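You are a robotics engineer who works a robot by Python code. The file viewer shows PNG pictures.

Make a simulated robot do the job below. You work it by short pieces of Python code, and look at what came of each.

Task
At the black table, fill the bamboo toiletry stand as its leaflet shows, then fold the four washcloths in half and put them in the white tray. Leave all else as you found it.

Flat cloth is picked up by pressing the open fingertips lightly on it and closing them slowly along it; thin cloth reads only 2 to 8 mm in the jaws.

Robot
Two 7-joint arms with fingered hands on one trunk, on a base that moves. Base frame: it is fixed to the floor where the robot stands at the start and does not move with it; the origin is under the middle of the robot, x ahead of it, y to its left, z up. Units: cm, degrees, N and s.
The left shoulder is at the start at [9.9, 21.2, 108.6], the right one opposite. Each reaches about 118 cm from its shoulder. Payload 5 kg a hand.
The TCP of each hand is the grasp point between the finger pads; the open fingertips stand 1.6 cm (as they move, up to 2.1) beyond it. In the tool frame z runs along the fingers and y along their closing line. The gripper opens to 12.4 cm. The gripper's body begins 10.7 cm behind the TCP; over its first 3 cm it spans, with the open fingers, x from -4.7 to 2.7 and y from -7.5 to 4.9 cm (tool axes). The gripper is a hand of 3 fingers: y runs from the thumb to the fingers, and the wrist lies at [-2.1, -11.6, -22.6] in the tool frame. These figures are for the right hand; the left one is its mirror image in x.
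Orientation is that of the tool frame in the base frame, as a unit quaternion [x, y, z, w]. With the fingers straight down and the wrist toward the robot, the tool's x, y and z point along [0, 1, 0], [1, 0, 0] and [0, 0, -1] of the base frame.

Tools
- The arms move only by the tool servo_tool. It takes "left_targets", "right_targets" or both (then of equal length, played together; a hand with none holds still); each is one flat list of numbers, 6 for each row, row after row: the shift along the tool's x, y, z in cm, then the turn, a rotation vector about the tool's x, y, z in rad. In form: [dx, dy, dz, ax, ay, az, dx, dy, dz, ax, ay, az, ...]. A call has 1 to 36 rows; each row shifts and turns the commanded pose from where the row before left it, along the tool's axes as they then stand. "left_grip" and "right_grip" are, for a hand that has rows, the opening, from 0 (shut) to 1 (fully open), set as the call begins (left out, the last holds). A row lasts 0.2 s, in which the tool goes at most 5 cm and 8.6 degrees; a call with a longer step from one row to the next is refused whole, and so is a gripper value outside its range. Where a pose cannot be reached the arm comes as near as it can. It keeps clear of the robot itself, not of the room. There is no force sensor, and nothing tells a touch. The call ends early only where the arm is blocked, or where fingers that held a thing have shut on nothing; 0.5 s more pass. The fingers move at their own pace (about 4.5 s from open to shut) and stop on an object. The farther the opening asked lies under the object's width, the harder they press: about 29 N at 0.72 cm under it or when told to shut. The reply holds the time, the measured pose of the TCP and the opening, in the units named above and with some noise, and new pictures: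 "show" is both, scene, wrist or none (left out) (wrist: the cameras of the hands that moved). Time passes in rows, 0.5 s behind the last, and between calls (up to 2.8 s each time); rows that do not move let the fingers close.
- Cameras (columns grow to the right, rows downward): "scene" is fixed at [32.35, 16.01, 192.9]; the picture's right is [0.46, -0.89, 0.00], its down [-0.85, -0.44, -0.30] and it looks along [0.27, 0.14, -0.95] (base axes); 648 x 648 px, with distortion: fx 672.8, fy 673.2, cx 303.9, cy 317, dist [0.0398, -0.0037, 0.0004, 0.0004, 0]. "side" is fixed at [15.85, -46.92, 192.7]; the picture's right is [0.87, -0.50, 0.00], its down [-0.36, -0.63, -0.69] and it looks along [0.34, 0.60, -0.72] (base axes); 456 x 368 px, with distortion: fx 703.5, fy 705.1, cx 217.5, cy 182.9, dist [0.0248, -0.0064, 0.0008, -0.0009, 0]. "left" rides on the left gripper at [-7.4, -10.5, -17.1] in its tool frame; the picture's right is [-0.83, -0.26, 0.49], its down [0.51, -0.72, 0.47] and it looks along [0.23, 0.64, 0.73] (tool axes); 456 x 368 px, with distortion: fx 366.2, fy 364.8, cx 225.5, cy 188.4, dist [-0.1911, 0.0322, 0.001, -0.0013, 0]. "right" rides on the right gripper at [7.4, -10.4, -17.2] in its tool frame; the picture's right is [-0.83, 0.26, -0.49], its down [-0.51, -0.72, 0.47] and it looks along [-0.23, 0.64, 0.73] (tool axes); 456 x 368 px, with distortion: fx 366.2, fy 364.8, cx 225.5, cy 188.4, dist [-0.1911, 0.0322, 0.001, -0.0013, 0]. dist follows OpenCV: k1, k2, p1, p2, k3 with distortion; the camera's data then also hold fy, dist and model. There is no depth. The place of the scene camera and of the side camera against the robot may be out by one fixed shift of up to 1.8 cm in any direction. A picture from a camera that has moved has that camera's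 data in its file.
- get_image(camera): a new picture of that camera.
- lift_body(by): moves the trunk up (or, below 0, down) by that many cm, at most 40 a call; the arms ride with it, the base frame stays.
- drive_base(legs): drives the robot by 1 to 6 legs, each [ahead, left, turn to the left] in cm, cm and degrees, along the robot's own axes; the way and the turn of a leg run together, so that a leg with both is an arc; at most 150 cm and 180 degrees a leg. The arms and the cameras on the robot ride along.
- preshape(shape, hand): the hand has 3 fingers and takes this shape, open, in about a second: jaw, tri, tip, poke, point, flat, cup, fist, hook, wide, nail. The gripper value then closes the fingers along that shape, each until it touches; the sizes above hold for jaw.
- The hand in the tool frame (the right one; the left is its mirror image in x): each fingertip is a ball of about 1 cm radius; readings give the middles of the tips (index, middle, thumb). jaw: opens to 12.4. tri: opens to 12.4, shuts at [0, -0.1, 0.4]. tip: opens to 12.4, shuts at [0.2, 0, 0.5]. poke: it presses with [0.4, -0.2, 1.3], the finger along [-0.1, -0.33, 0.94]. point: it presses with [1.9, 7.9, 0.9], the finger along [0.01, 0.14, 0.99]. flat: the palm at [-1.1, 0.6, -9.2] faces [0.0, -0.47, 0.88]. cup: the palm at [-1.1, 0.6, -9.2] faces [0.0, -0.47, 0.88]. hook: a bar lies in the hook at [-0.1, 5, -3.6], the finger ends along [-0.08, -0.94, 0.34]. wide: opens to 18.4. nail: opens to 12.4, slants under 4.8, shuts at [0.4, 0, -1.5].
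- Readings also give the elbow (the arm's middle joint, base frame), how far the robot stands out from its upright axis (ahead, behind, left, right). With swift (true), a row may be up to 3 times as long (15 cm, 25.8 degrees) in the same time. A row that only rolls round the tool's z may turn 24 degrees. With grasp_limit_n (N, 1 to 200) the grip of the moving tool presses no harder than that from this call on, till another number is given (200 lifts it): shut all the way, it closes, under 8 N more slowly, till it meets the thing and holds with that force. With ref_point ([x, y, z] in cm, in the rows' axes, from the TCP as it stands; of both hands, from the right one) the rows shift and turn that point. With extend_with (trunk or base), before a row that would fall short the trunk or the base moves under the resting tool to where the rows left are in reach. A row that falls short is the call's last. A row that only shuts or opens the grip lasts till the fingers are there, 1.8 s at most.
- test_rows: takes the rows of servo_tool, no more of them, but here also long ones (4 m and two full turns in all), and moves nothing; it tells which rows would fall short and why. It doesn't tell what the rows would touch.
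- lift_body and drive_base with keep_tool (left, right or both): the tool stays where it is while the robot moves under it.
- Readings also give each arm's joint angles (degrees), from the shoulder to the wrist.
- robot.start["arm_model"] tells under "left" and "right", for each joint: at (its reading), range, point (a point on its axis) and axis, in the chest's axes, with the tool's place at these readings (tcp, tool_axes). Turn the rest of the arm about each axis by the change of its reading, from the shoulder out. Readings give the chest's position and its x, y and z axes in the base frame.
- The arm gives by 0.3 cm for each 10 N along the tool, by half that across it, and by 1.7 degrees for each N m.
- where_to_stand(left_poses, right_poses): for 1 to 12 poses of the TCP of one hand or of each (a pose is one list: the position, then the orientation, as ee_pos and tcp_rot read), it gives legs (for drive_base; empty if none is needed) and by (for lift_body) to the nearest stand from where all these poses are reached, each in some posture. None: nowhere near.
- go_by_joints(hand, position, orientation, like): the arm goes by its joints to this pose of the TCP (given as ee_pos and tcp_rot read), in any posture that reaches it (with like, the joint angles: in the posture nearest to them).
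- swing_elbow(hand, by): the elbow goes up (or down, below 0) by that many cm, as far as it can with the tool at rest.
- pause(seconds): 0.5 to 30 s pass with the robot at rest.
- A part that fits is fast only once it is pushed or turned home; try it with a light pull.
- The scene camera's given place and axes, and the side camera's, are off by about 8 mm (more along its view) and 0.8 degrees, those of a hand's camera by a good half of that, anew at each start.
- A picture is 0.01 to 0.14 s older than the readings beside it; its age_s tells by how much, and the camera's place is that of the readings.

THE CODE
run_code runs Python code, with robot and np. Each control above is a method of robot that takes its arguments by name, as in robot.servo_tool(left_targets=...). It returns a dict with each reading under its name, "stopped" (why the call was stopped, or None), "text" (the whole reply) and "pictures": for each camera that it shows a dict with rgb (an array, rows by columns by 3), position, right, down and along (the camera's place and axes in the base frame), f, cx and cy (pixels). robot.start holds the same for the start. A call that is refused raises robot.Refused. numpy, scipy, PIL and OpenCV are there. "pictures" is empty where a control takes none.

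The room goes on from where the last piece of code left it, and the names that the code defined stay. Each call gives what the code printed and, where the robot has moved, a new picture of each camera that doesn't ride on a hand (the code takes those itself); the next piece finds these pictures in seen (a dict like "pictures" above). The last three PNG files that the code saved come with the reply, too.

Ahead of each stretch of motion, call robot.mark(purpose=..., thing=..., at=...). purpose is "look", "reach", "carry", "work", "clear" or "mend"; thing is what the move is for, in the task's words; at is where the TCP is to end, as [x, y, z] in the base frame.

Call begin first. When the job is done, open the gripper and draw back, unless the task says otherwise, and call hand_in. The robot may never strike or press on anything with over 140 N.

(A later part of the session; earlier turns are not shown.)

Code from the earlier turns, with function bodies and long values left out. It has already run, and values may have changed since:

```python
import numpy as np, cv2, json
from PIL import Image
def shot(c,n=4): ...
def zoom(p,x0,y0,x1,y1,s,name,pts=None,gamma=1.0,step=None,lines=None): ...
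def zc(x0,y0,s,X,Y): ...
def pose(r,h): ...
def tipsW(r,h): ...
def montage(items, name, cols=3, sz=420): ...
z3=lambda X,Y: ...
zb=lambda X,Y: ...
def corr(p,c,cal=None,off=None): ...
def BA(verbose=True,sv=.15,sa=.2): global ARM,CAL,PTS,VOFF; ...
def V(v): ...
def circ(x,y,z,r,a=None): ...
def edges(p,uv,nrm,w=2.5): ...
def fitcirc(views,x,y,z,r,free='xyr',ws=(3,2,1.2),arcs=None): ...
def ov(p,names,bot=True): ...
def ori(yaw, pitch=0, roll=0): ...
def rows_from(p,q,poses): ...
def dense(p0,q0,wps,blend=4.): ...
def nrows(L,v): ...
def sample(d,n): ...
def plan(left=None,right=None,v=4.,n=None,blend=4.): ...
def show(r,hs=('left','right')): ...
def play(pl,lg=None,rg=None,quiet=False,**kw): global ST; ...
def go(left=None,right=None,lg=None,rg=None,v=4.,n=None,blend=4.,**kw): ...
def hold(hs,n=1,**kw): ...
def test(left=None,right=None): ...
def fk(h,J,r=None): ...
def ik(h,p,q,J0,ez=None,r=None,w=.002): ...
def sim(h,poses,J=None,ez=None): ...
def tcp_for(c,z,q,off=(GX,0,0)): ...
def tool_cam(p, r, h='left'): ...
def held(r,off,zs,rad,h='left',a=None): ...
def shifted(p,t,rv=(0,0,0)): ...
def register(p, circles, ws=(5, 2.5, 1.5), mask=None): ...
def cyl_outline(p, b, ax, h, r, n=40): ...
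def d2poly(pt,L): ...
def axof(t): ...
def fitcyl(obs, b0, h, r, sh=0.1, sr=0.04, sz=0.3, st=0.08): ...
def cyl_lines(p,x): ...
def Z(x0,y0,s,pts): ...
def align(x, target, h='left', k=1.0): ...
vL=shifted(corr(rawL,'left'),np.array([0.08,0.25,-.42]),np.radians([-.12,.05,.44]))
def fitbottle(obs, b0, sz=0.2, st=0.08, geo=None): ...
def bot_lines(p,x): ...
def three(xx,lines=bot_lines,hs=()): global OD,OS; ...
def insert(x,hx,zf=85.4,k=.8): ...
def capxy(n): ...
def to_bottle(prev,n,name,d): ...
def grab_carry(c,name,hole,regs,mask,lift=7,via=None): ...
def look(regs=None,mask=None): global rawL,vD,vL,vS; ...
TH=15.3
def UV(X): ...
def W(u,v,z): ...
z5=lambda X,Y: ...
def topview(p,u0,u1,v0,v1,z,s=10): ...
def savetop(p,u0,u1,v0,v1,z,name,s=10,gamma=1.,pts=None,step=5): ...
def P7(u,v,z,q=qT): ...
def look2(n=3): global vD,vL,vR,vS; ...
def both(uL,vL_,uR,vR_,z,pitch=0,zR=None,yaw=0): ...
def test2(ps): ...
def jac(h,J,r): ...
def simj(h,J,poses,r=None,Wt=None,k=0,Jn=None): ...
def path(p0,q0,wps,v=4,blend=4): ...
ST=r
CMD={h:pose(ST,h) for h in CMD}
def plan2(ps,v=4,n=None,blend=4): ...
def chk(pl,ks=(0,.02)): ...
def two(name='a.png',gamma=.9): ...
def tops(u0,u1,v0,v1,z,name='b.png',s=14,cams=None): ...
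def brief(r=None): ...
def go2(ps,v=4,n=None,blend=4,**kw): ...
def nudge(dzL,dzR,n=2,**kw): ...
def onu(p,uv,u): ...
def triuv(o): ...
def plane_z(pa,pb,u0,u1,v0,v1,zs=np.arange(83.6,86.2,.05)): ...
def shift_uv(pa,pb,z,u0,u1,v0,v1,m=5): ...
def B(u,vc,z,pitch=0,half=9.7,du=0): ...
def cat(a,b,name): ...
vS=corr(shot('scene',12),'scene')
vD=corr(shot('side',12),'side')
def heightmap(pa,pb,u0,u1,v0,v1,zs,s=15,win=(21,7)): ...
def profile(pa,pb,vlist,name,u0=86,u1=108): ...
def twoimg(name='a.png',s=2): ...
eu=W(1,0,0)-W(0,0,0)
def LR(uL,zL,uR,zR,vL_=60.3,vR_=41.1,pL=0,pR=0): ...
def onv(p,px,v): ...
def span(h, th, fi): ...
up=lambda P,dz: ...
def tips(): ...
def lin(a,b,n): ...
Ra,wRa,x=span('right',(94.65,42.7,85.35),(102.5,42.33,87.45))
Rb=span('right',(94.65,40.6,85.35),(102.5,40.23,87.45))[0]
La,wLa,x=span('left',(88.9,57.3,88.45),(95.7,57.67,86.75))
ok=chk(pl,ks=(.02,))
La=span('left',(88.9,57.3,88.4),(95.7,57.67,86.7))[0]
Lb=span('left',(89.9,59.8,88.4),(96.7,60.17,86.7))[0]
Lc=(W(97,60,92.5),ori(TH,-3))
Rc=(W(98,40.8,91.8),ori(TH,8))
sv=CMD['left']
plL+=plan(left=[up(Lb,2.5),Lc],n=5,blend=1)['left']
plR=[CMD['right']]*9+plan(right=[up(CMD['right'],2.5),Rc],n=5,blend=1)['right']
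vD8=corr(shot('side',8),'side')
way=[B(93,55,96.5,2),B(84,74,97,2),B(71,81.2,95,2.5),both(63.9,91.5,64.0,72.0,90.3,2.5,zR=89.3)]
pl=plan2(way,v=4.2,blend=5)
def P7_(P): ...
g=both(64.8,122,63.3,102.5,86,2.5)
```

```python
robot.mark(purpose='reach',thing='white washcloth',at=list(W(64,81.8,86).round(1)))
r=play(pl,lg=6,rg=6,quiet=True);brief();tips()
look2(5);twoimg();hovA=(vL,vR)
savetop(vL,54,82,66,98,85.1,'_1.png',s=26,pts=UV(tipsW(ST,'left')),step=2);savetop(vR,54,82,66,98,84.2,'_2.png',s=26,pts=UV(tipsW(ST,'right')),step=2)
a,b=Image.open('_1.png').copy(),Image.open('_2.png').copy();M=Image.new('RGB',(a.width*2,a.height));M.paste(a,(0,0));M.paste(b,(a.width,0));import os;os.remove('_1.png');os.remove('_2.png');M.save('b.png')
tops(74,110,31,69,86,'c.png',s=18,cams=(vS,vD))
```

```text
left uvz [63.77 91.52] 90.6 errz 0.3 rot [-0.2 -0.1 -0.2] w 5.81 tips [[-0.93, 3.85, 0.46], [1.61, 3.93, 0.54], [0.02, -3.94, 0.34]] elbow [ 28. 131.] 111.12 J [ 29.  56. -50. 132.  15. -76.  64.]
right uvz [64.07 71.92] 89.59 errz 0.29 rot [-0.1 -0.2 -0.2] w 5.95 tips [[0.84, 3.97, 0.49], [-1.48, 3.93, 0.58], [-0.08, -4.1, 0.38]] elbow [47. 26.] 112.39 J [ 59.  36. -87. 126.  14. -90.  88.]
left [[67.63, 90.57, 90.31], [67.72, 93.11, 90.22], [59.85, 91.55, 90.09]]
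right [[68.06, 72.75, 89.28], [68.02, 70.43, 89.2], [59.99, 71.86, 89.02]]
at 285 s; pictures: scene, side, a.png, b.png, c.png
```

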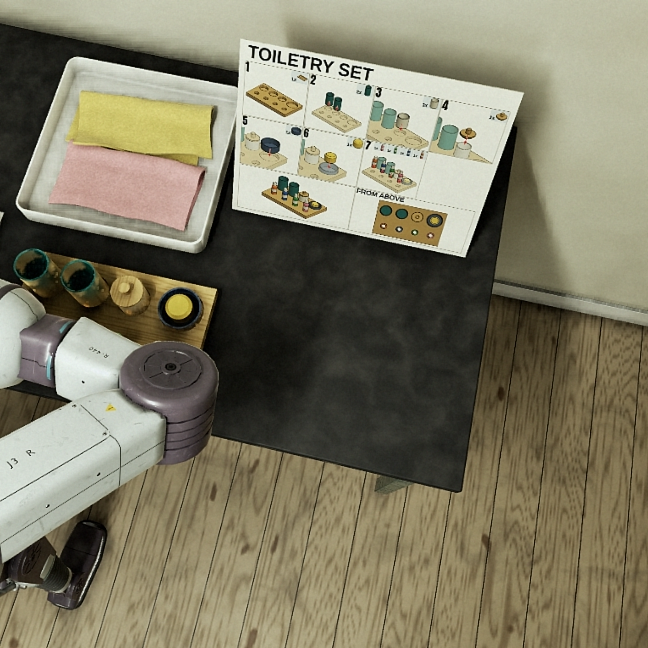

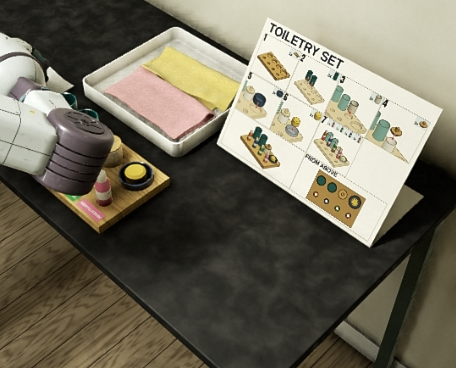

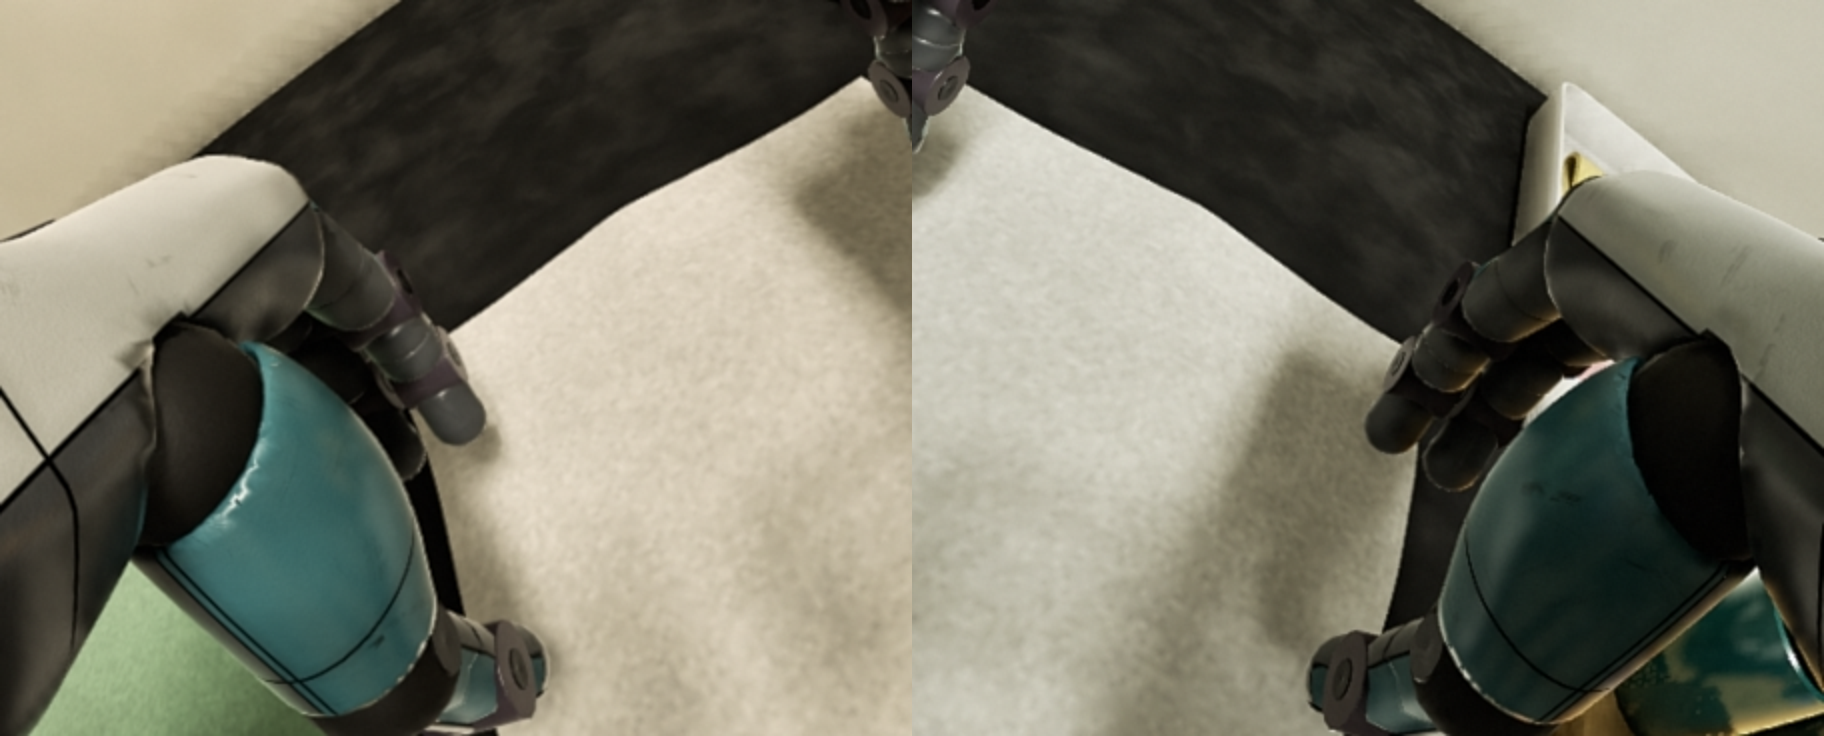

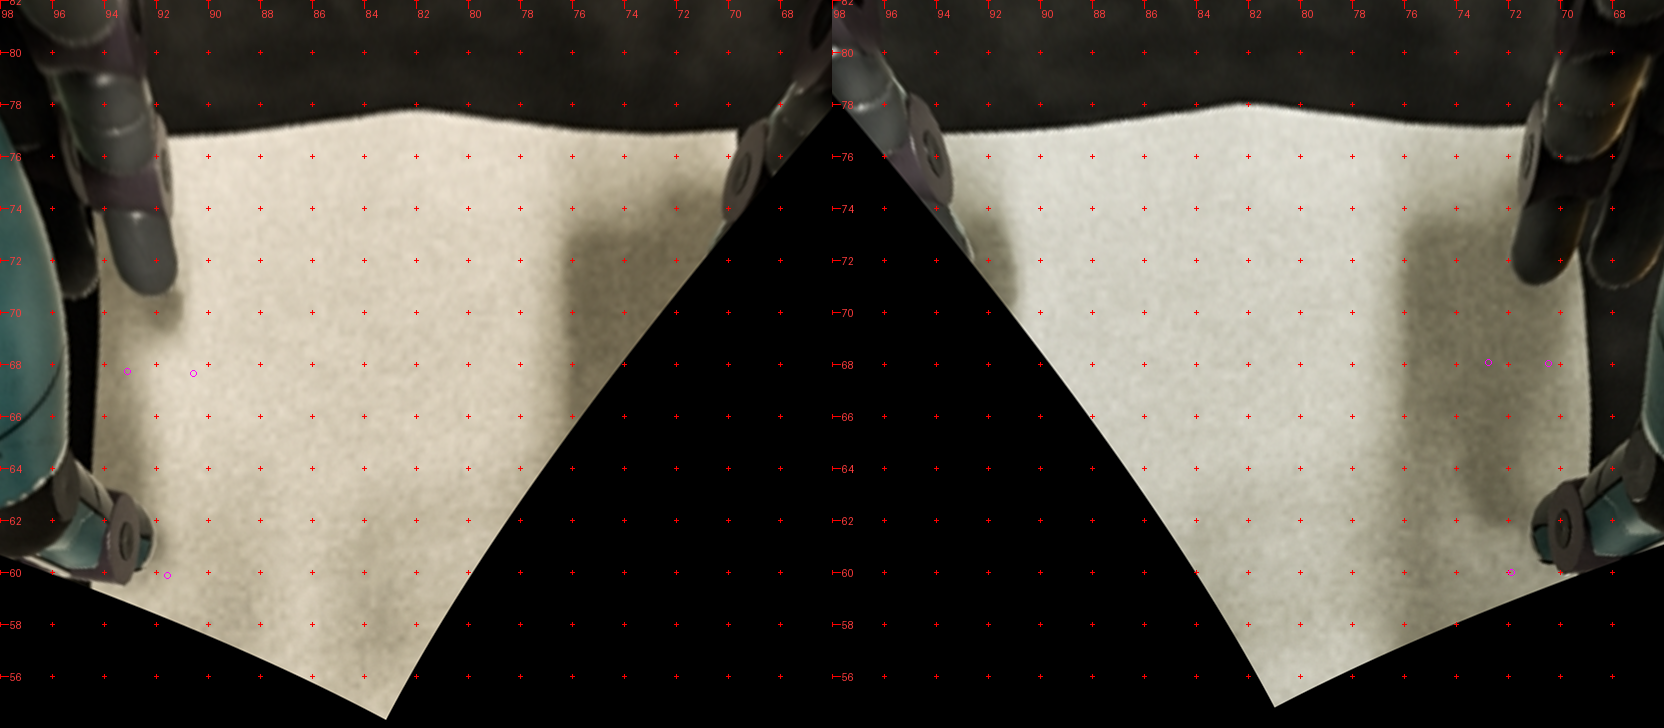

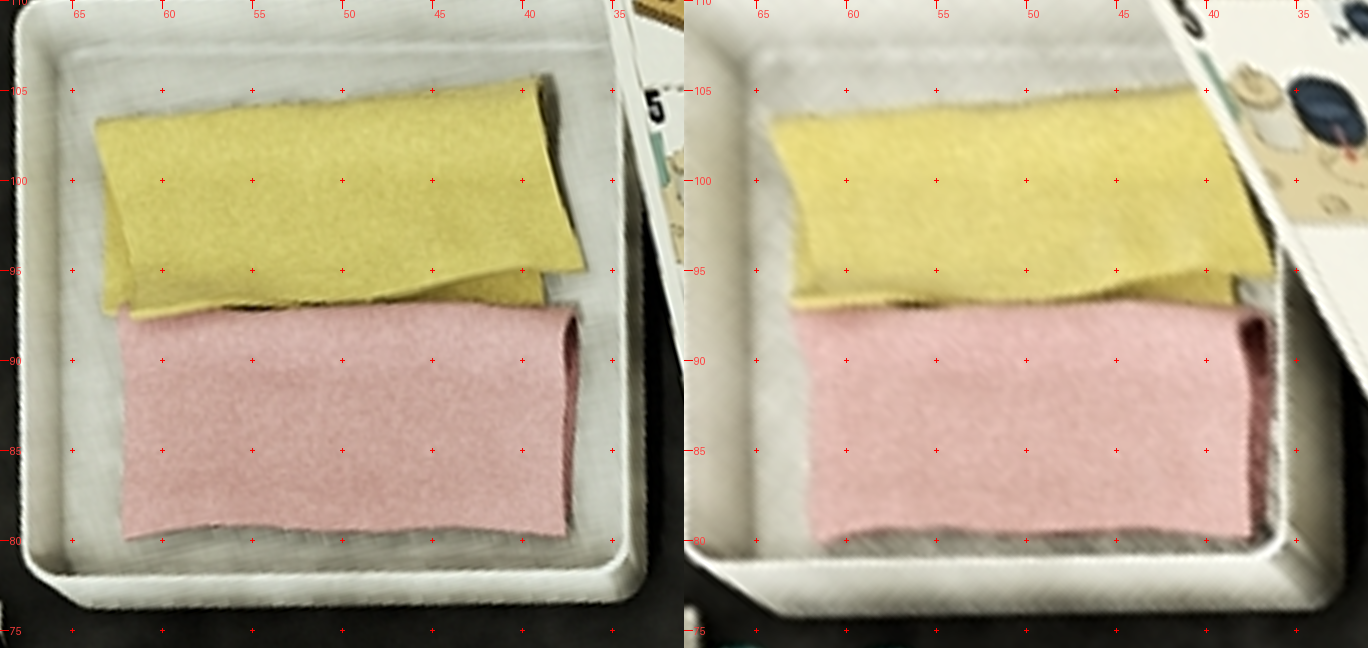

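```python
r=go2([both(63.9,91.5,64.1,72.0,86.2,2.5,zR=85.3)],n=6,quiet=True) if False else play(plan2([both(63.9,91.5,64.1,72.0,86.2,2.5,zR=85.3)],n=6),quiet=True)
brief();tips()
look2(5);twoimg();pre=(vL,vR)
print(plane_z(hovA[0],vL,61,68,85,89),plane_z(hovA[1],vR,61,68,77,80.5))
print(plane_z(hovA[0],vL,68,75,85,89),plane_z(hovA[1],vR,68,75,77,80.5))
```

```text
left uvz [63.72 91.53] 86.52 errz 0.32 rot [-0.2  0.  -0.2] w 5.81 tips [[-0.93, 3.85, 0.46], [1.61, 3.93, 0.54], [0.02, -3.94, 0.34]] elbow [ 27. 131.] 109.8 J [ 26.  54. -52. 129.  12. -72.  65.]
right uvz [64.18 71.94] 85.77 errz 0.47 rot [-0.1 -0.  -0.2] w 5.95 tips [[0.84, 3.97, 0.49], [-1.48, 3.93, 0.58], [-0.08, -4.1, 0.38]] elbow [46. 26.] 111.21 J [ 57.  36. -89. 122.  11. -87.  88.]
left [[67.58, 90.59, 86.23], [67.68, 93.13, 86.14], [59.8, 91.56, 86.01]]
right [[68.17, 72.76, 85.45], [68.12, 70.44, 85.37], [60.1, 71.87, 85.21]]
(np.float64(85.1), np.float32(0.96)) (np.float64(83.75), np.float32(0.89))
(np.float64(85.1), np.float32(0.95)) (np.float64(84.0), np.float32(0.94))
at 286 s; pictures: scene, side, a.png
```

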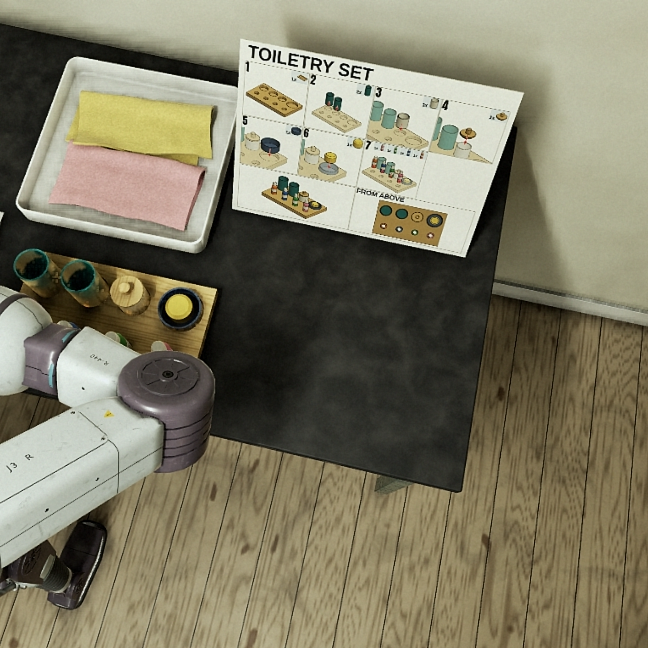

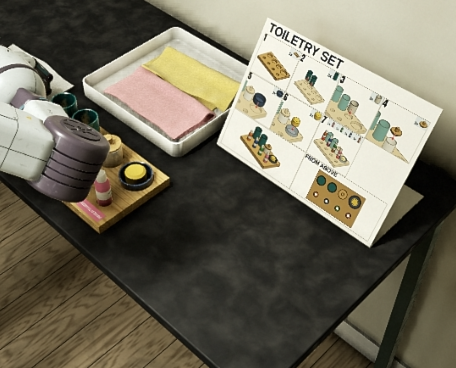

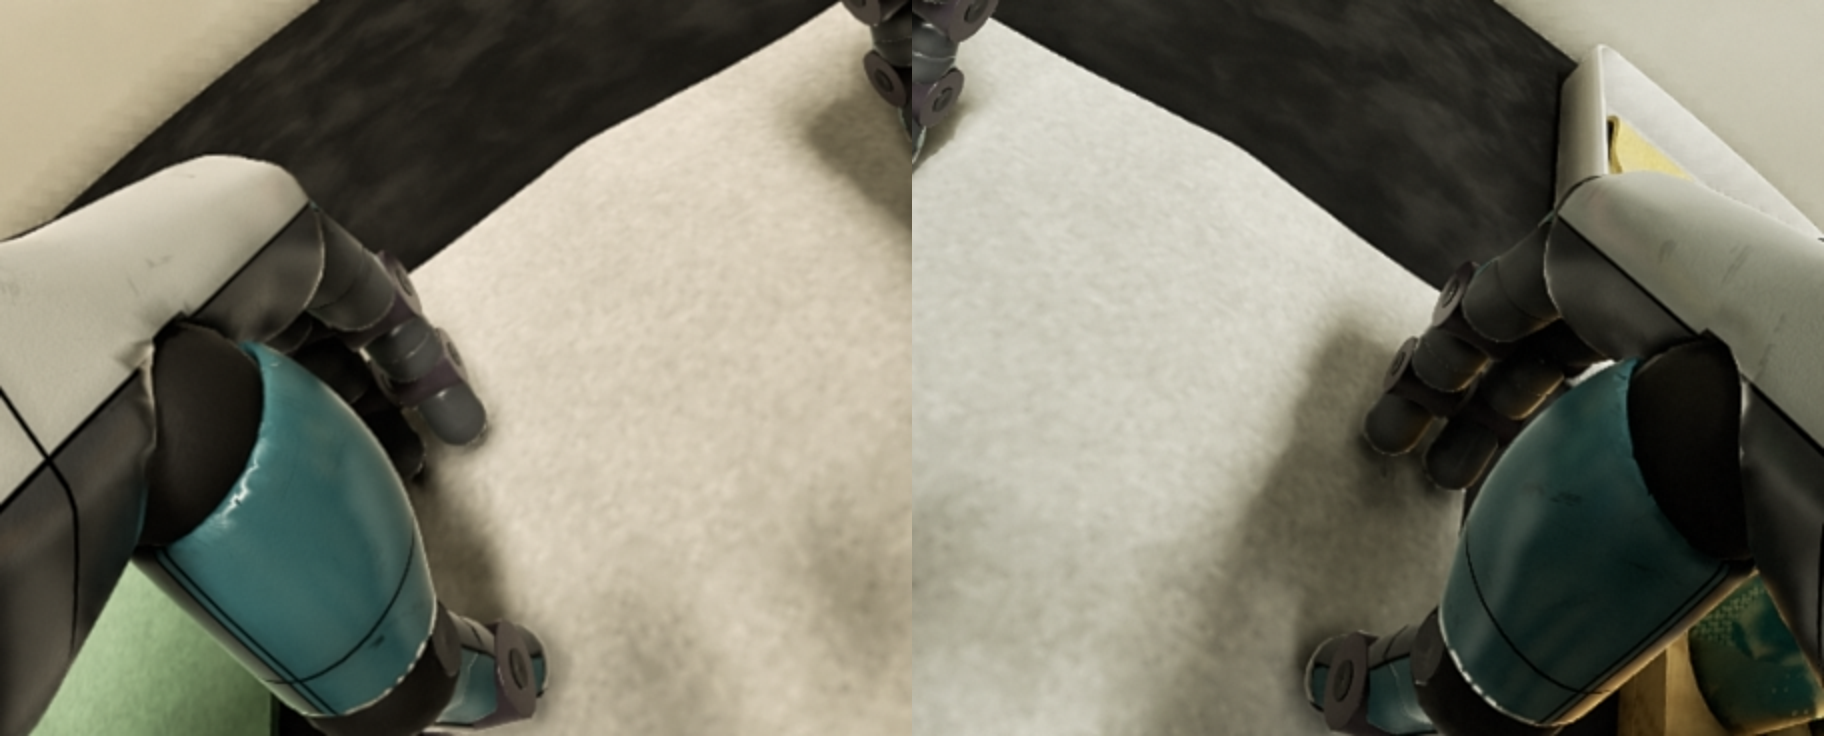

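```python
nudge(-0.32,-0.35);tips()
look2(5);pre=(vL,vR)
```

```text
left uvz [63.66 91.55] 86.31 errz 0.43 rot [-0.3  0.1 -0.2] w 5.88 tips [[-0.93, 3.85, 0.46], [1.61, 3.98, 0.46], [0.02, -3.94, 0.34]] elbow [ 27. 131.] 109.7 J [ 26.  54. -52. 128.  12. -72.  65.]
right uvz [64.14 71.94] 85.71 errz 0.76 rot [-0.1  0.4 -0.2] w 5.98 tips [[0.84, 3.97, 0.49], [-1.48, 3.93, 0.58], [0.04, -3.95, 0.41]] elbow [46. 26.] 111.21 J [ 57.  36. -88. 122.  11. -87.  88.]
left [[67.53, 90.6, 86.01], [67.66, 93.14, 86.01], [59.74, 91.58, 85.81]]
right [[68.12, 72.76, 85.37], [68.08, 70.44, 85.28], [60.2, 71.99, 85.15]]
at 287 s; pictures: scene, side
```

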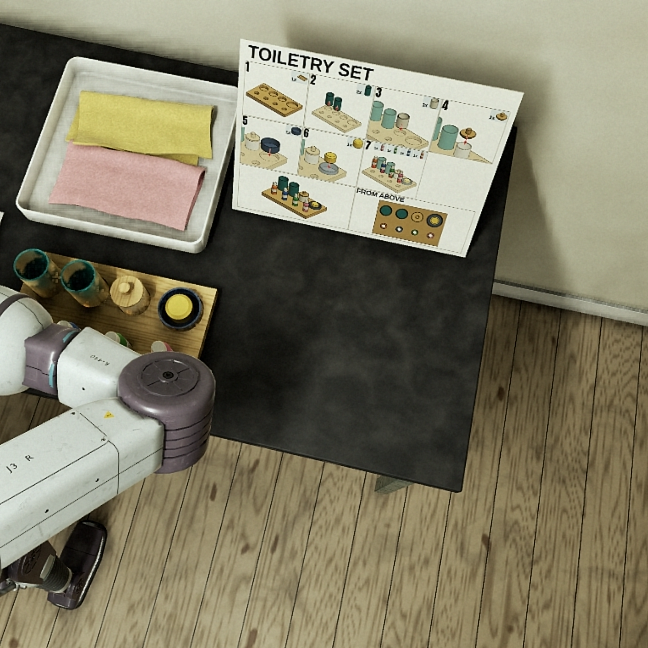

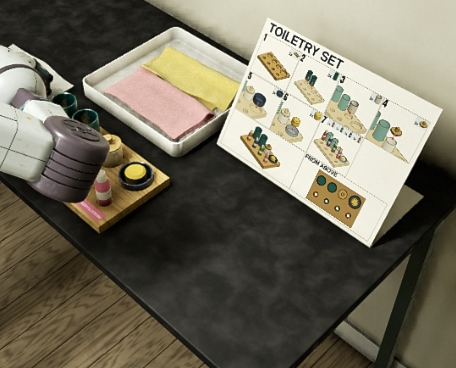

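```python
robot.mark(purpose='work',thing='white washcloth',at=list(W(64.5,81.8,86).round(1)))
n=14;pLa=CMD['left'][0].copy();pRa=CMD['right'][0].copy();oo=ori(TH,2.5)
ss=[(k+1)/n for k in range(n)]
pl={'left':[(pLa+eu*0.7*s+np.array([0,0,-0.12*min(1,7*s)]),oo) for s in ss],'right':[(pRa+eu*0.7*s+np.array([0,0,0.17*min(1,7*s)]),oo) for s in ss]}
r=play(pl,lg=0,rg=0,quiet=True,grasp_limit_n=7);brief();tips()
look2(5);twoimg()
def pair(u0,u1,v0,v1,zL,zR,name,s=26):
    savetop(vL,u0,u1,v0,v1,zL,'_1.png',s=s,pts=UV(tipsW(ST,'left')),step=2);savetop(vR,u0,u1,v0,v1,zR,'_2.png',s=s,pts=UV(tipsW(ST,'right')),step=2)
    a,b=Image.open('_1.png').copy(),Image.open('_2.png').copy();M=Image.new('RGB',(a.width*2,a.height));M.paste(a,(0,0));M.paste(b,(a.width,0));os.remove('_1.png');os.remove('_2.png');M.save(name)
pair(54,82,66,98,85.1,84.2,'b.png')
print('far L',shift_uv(pre[0],vL,85.1,71,76,86.5,89.5),'near L',shift_uv(pre[0],vL,85.1,56.5,59.5,85.5,88.5))
print('far R',shift_uv(pre[1],vR,84.2,71,76,74,77),'near R',shift_uv(pre[1],vR,84.2,57,60,75,78))
```

```text
left uvz [64.25 91.42] 86.36 errz 0.6 rot [-0.3  0.  -0.2] w 0.17 tips [[-0.81, -0.19, 0.3], [1.73, 0.0, 0.4], [-0.02, -2.24, 0.3]] elbow [ 27. 130.] 109.51 J [ 26.  54. -52. 128.  12. -72.  64.]
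right uvz [64.67 72.01] 85.67 errz 0.55 rot [-0.   0.  -0.1] w 0.49 tips [[0.92, -0.2, 0.33], [-1.64, 0.04, 0.38], [0.05, -2.73, 0.37]] elbow [46. 26.] 111.18 J [ 57.  36. -88. 121.  11. -86.  88.]
left [[64.07, 90.61, 86.06], [64.27, 93.14, 85.95], [62.02, 91.4, 85.97]]
right [[64.49, 72.93, 85.33], [64.73, 70.37, 85.29], [61.96, 72.06, 85.18]]
far L (-2.4, -0.37, 0.78) near L (0.73, -0.1, 0.79)
far R (-5.0, 0.23, 0.43) near R (3.33, -0.03, 0.32)
at 293 s; pictures: scene, side, a.png, b.png
```

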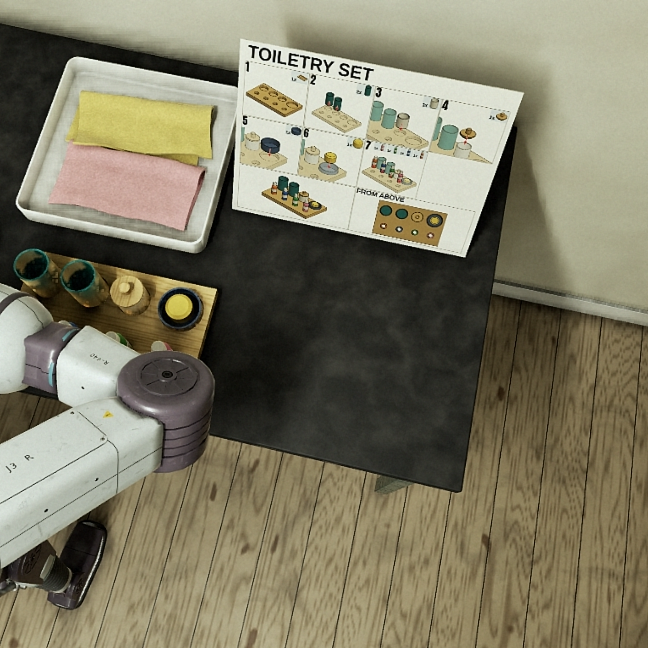

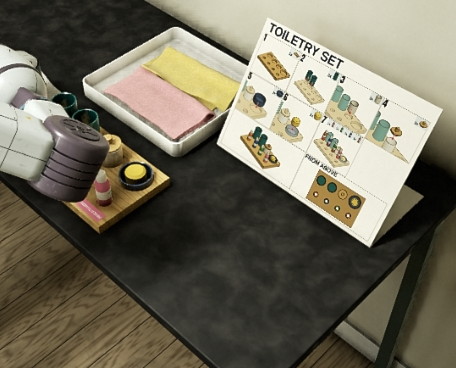

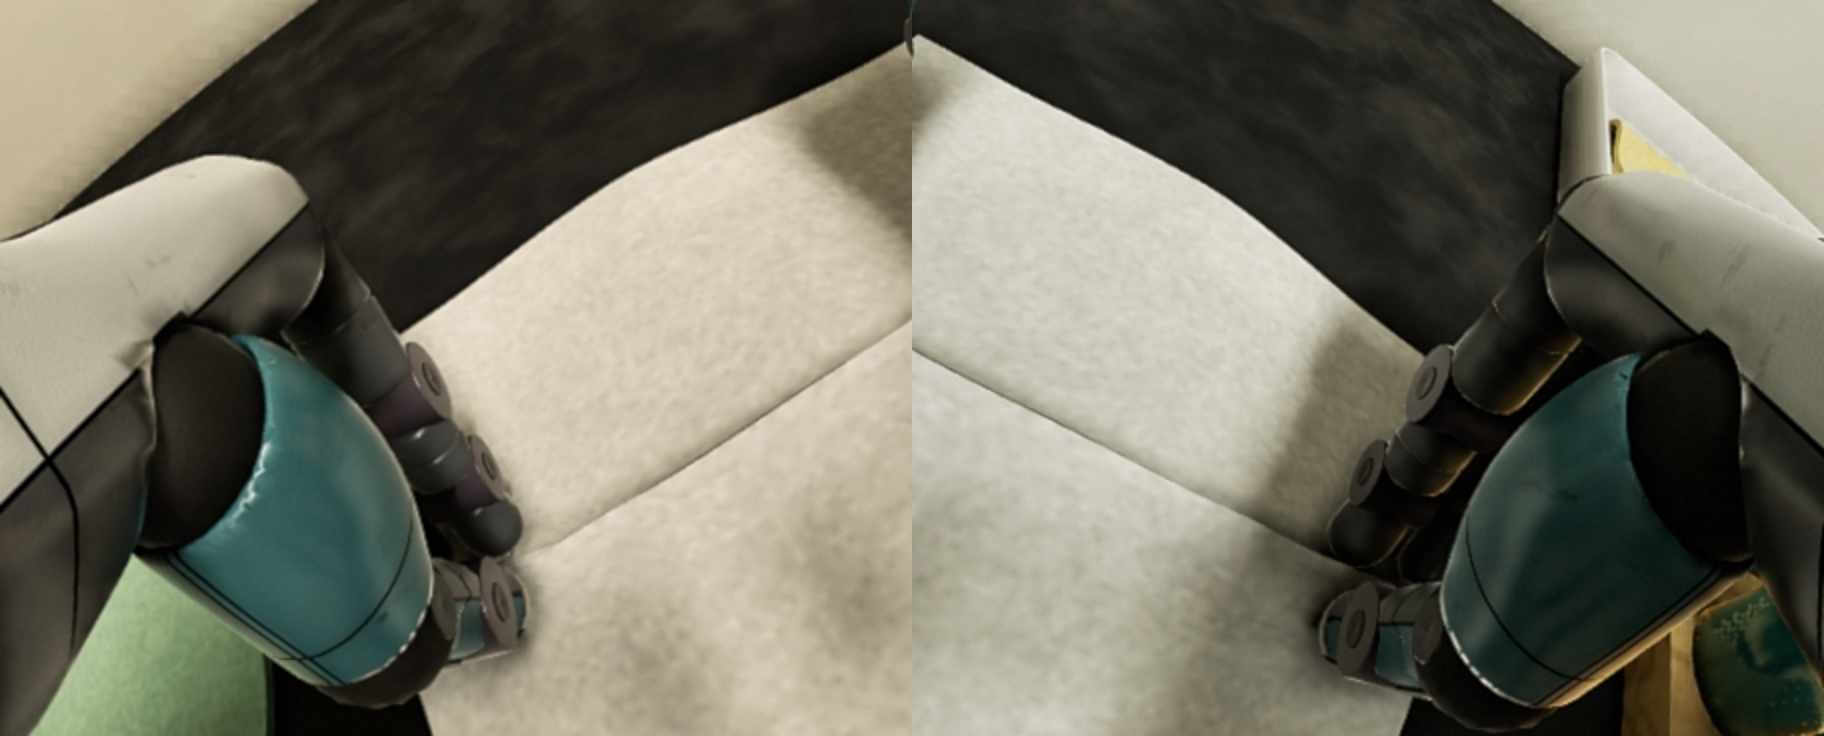

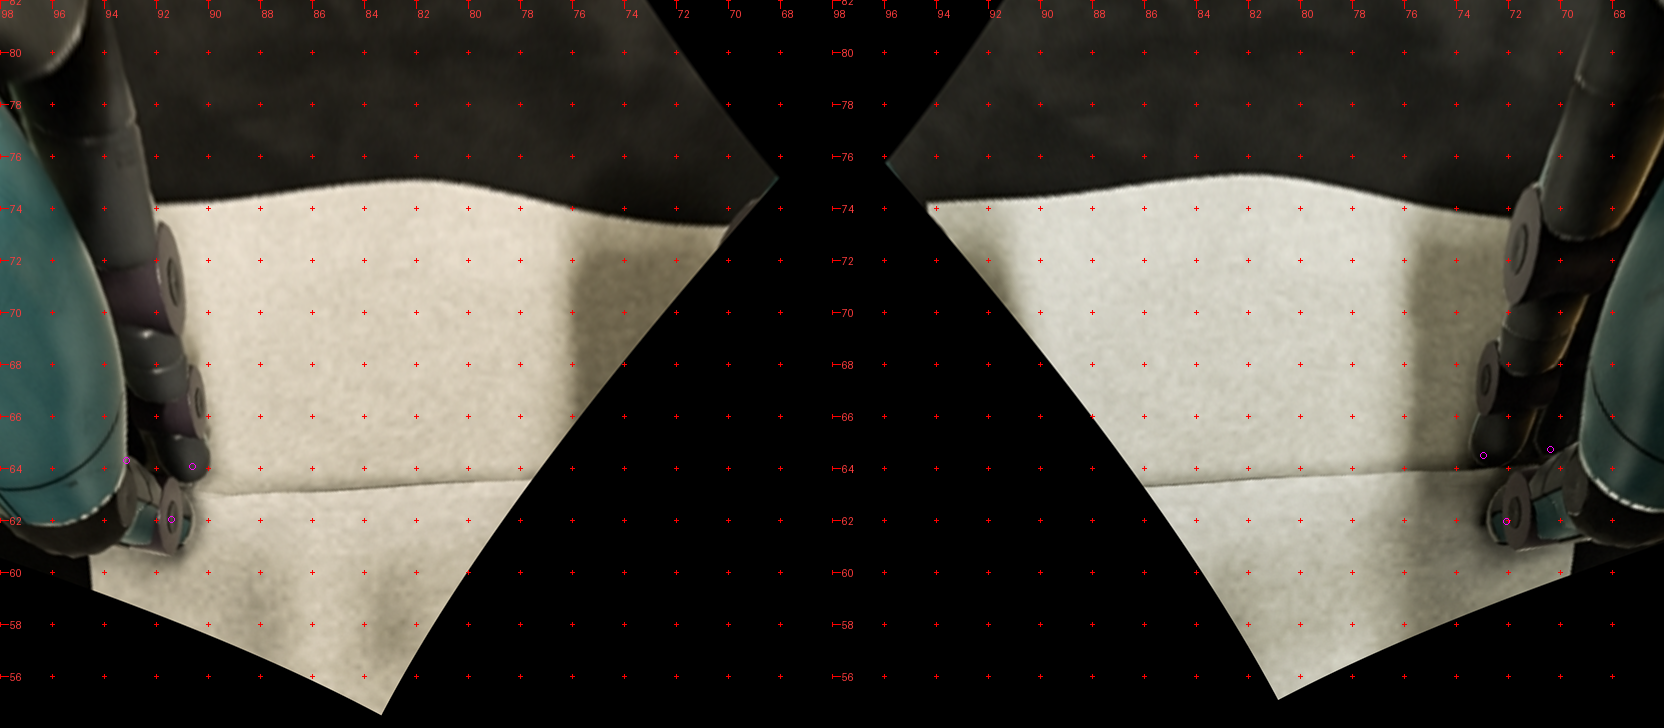

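```python
robot.mark(purpose='mend',thing='white washcloth',at=list(W(64,91.5,86).round(1)))
pLa=CMD['left'][0].copy()
plL=[(pLa+[0,0,.6],oo),(pLa+[0,0,1.2],oo)]
sv=CMD['left'];CMD['left']=plL[-1];plL+=plan(left=[(W(63.35,91.5,87.0),oo)],n=7)['left'];CMD['left']=sv
plL+=[(W(63.35,91.5,z),oo) for z in (86.5,85.9,85.6)]
r=play({'left':plL},lg=5.0,quiet=True,grasp_limit_n=13);brief();tips()
look2(5);twoimg();pair(54,82,66,98,85.1,84.2,'b.png');pre2=(vL,vR)
print('far L',shift_uv(pre[0],vL,85.1,71,76,86.5,89.5),'near L',shift_uv(pre[0],vL,85.1,56.5,59.5,85.5,88.5))
```

```text
left uvz [63.19 91.54] 86.31 errz 0.71 rot [-0.2  0.  -0.1] w 4.87 tips [[-0.88, 3.46, 0.56], [1.59, 3.45, 0.45], [-0.02, -3.46, 0.26]] elbow [ 27. 131.] 109.9 J [ 26.  55. -52. 129.  11. -72.  65.]
right uvz [64.71 72.01] 85.66 errz 0.54 rot [ 0.  -0.1 -0.1] w 0.49 tips [[0.92, -0.2, 0.33], [-1.64, 0.04, 0.38], [0.05, -2.73, 0.37]] elbow [46. 26.] 111.1 J [ 57.  36. -88. 121.  11. -86.  88.]
left [[66.67, 90.65, 85.9], [66.66, 93.12, 86.0], [59.75, 91.52, 85.9]]
right [[64.53, 72.93, 85.32], [64.77, 70.37, 85.28], [62.0, 72.06, 85.17]]
far L (-2.4, -0.37, 0.76) near L (0.73, -0.1, 0.87)
at 295 s; pictures: scene, side, a.png, b.png
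```

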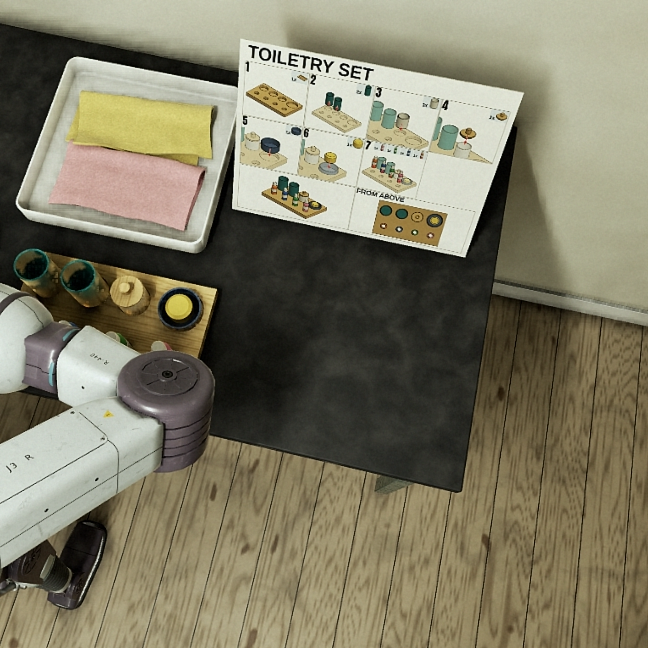

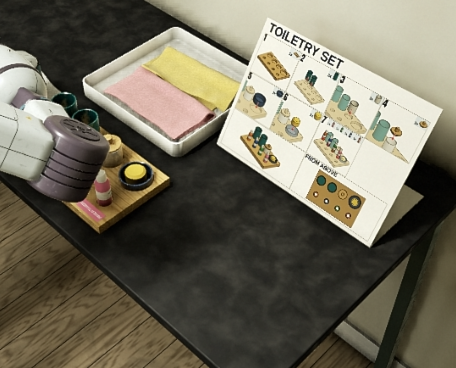

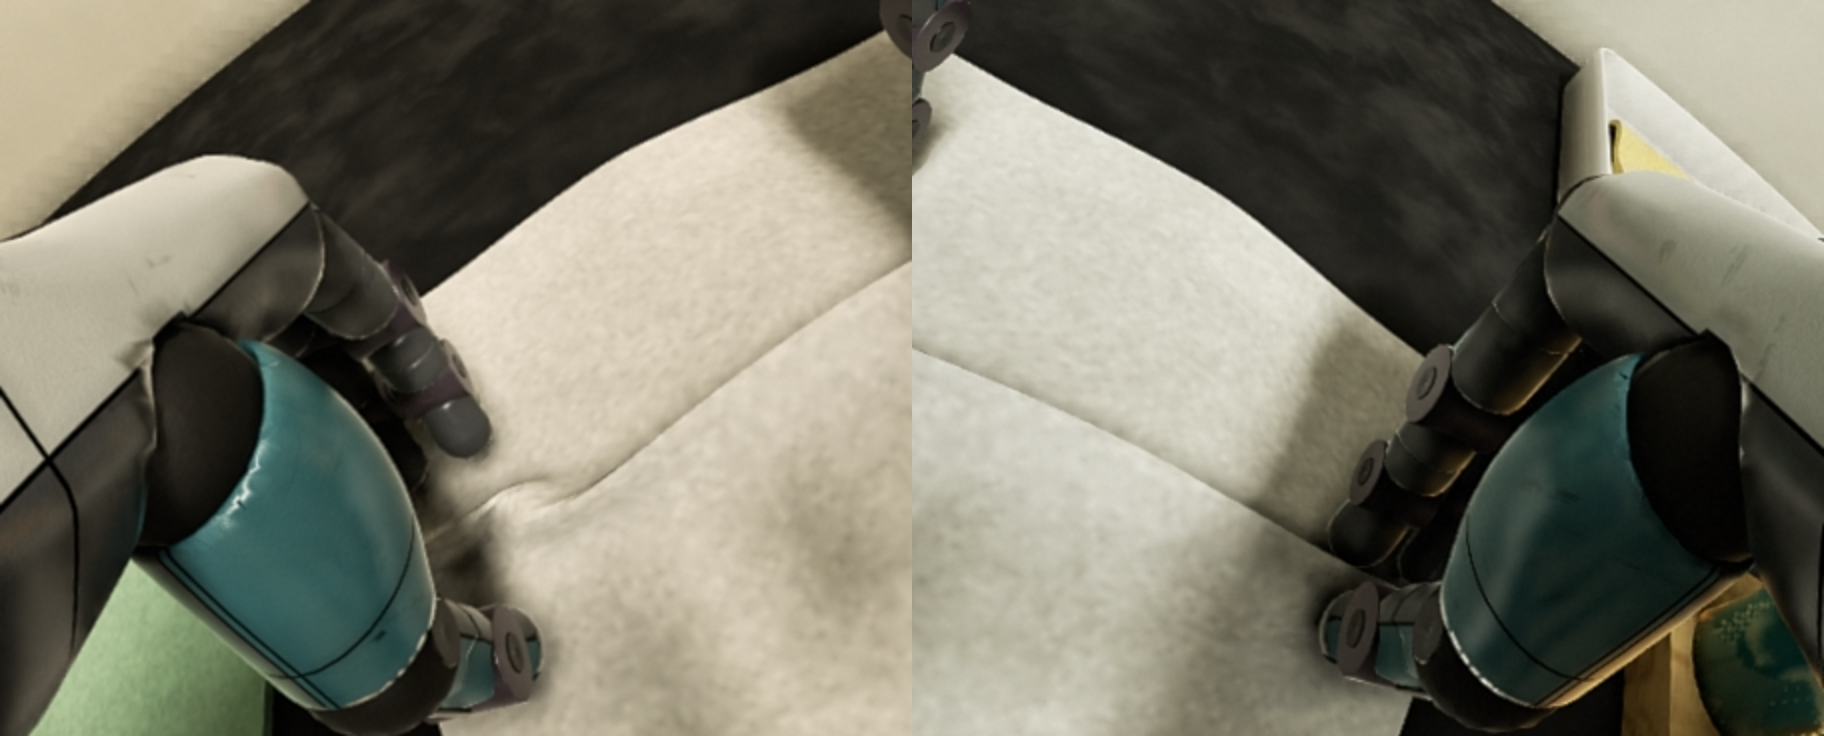

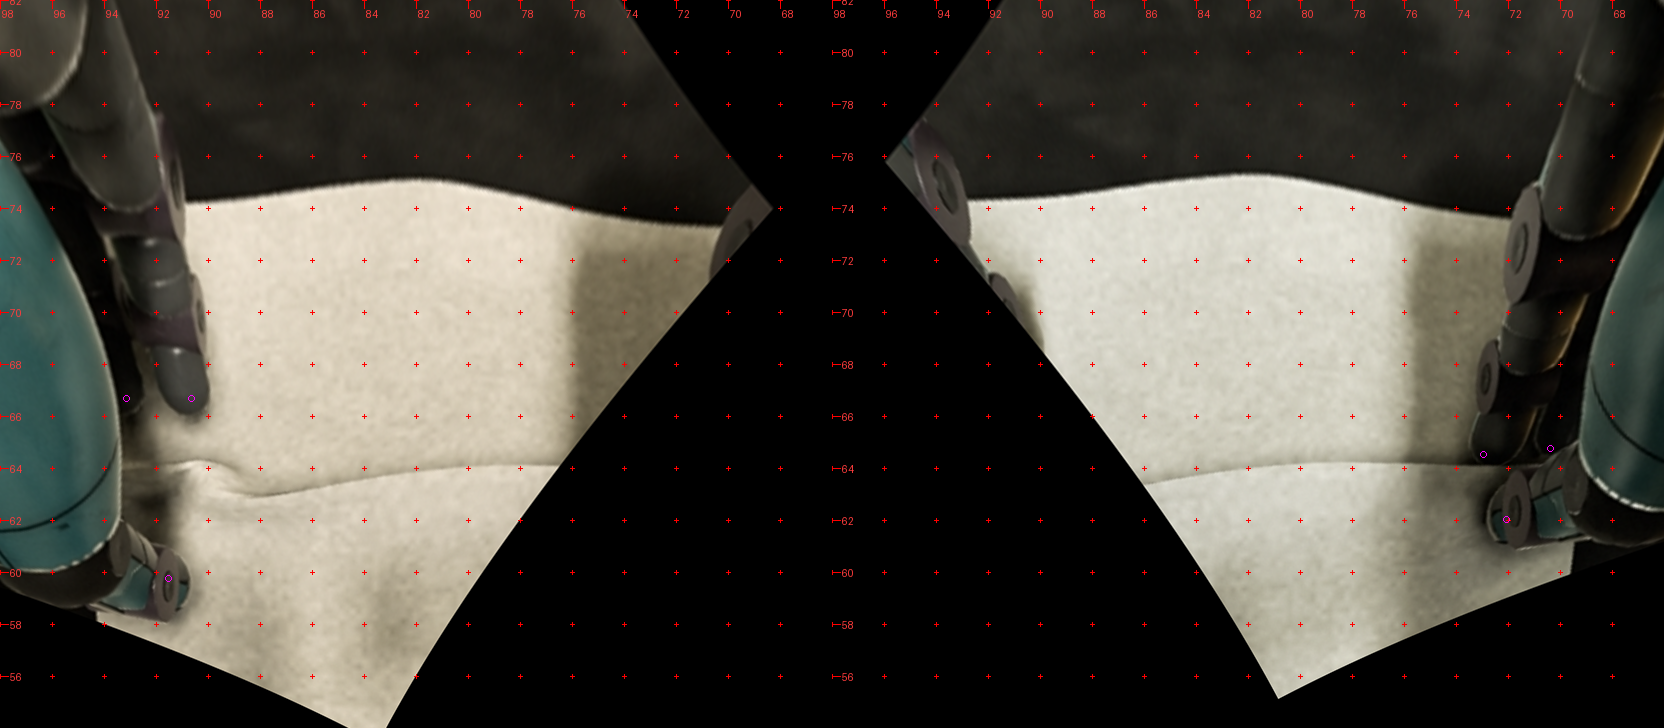

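```python
n=12;pLa=CMD['left'][0].copy()
ss=[(k+1)/n for k in range(n)]
r=play({'left':[(pLa+eu*1.0*s+np.array([0,0,0.25*s]),oo) for s in ss]},lg=0,quiet=True,grasp_limit_n=7);brief();tips()
look2(5);twoimg();pair(54,82,66,98,85.1,84.2,'b.png')
print('far L',shift_uv(pre[0],vL,85.1,71,76,86.5,89.5,m=7),'near L',shift_uv(pre[0],vL,85.1,56.5,58.5,85.5,88.5),shift_uv(pre2[0],vL,85.1,57,59,86.5,90))
```

```text
left uvz [64.02 91.54] 86.34 errz 0.49 rot [-0.2  0.2 -0.2] w 0.28 tips [[-0.82, -0.19, 0.32], [1.46, -0.08, 0.3], [0.03, -2.35, 0.32]] elbow [ 27. 131.] 109.71 J [ 26.  54. -52. 128.  12. -72.  65.]
right uvz [64.72 72.  ] 85.66 errz 0.54 rot [ 0.  -0.1 -0.1] w 0.49 tips [[0.92, -0.2, 0.33], [-1.64, 0.04, 0.38], [-0.04, -2.7, 0.29]] elbow [46. 26.] 111.1 J [ 57.  36. -88. 122.  11. -86.  88.]
left [[63.84, 90.72, 86.01], [63.96, 93.0, 86.03], [61.69, 91.58, 85.93]]
right [[64.54, 72.92, 85.32], [64.78, 70.36, 85.28], [62.04, 71.97, 85.25]]
far L (-3.73, -0.23, 0.73) near L (1.0, -0.03, 0.78) (0.47, 0.03, 0.38)
at 300 s; pictures: scene, side, a.png, b.png
```

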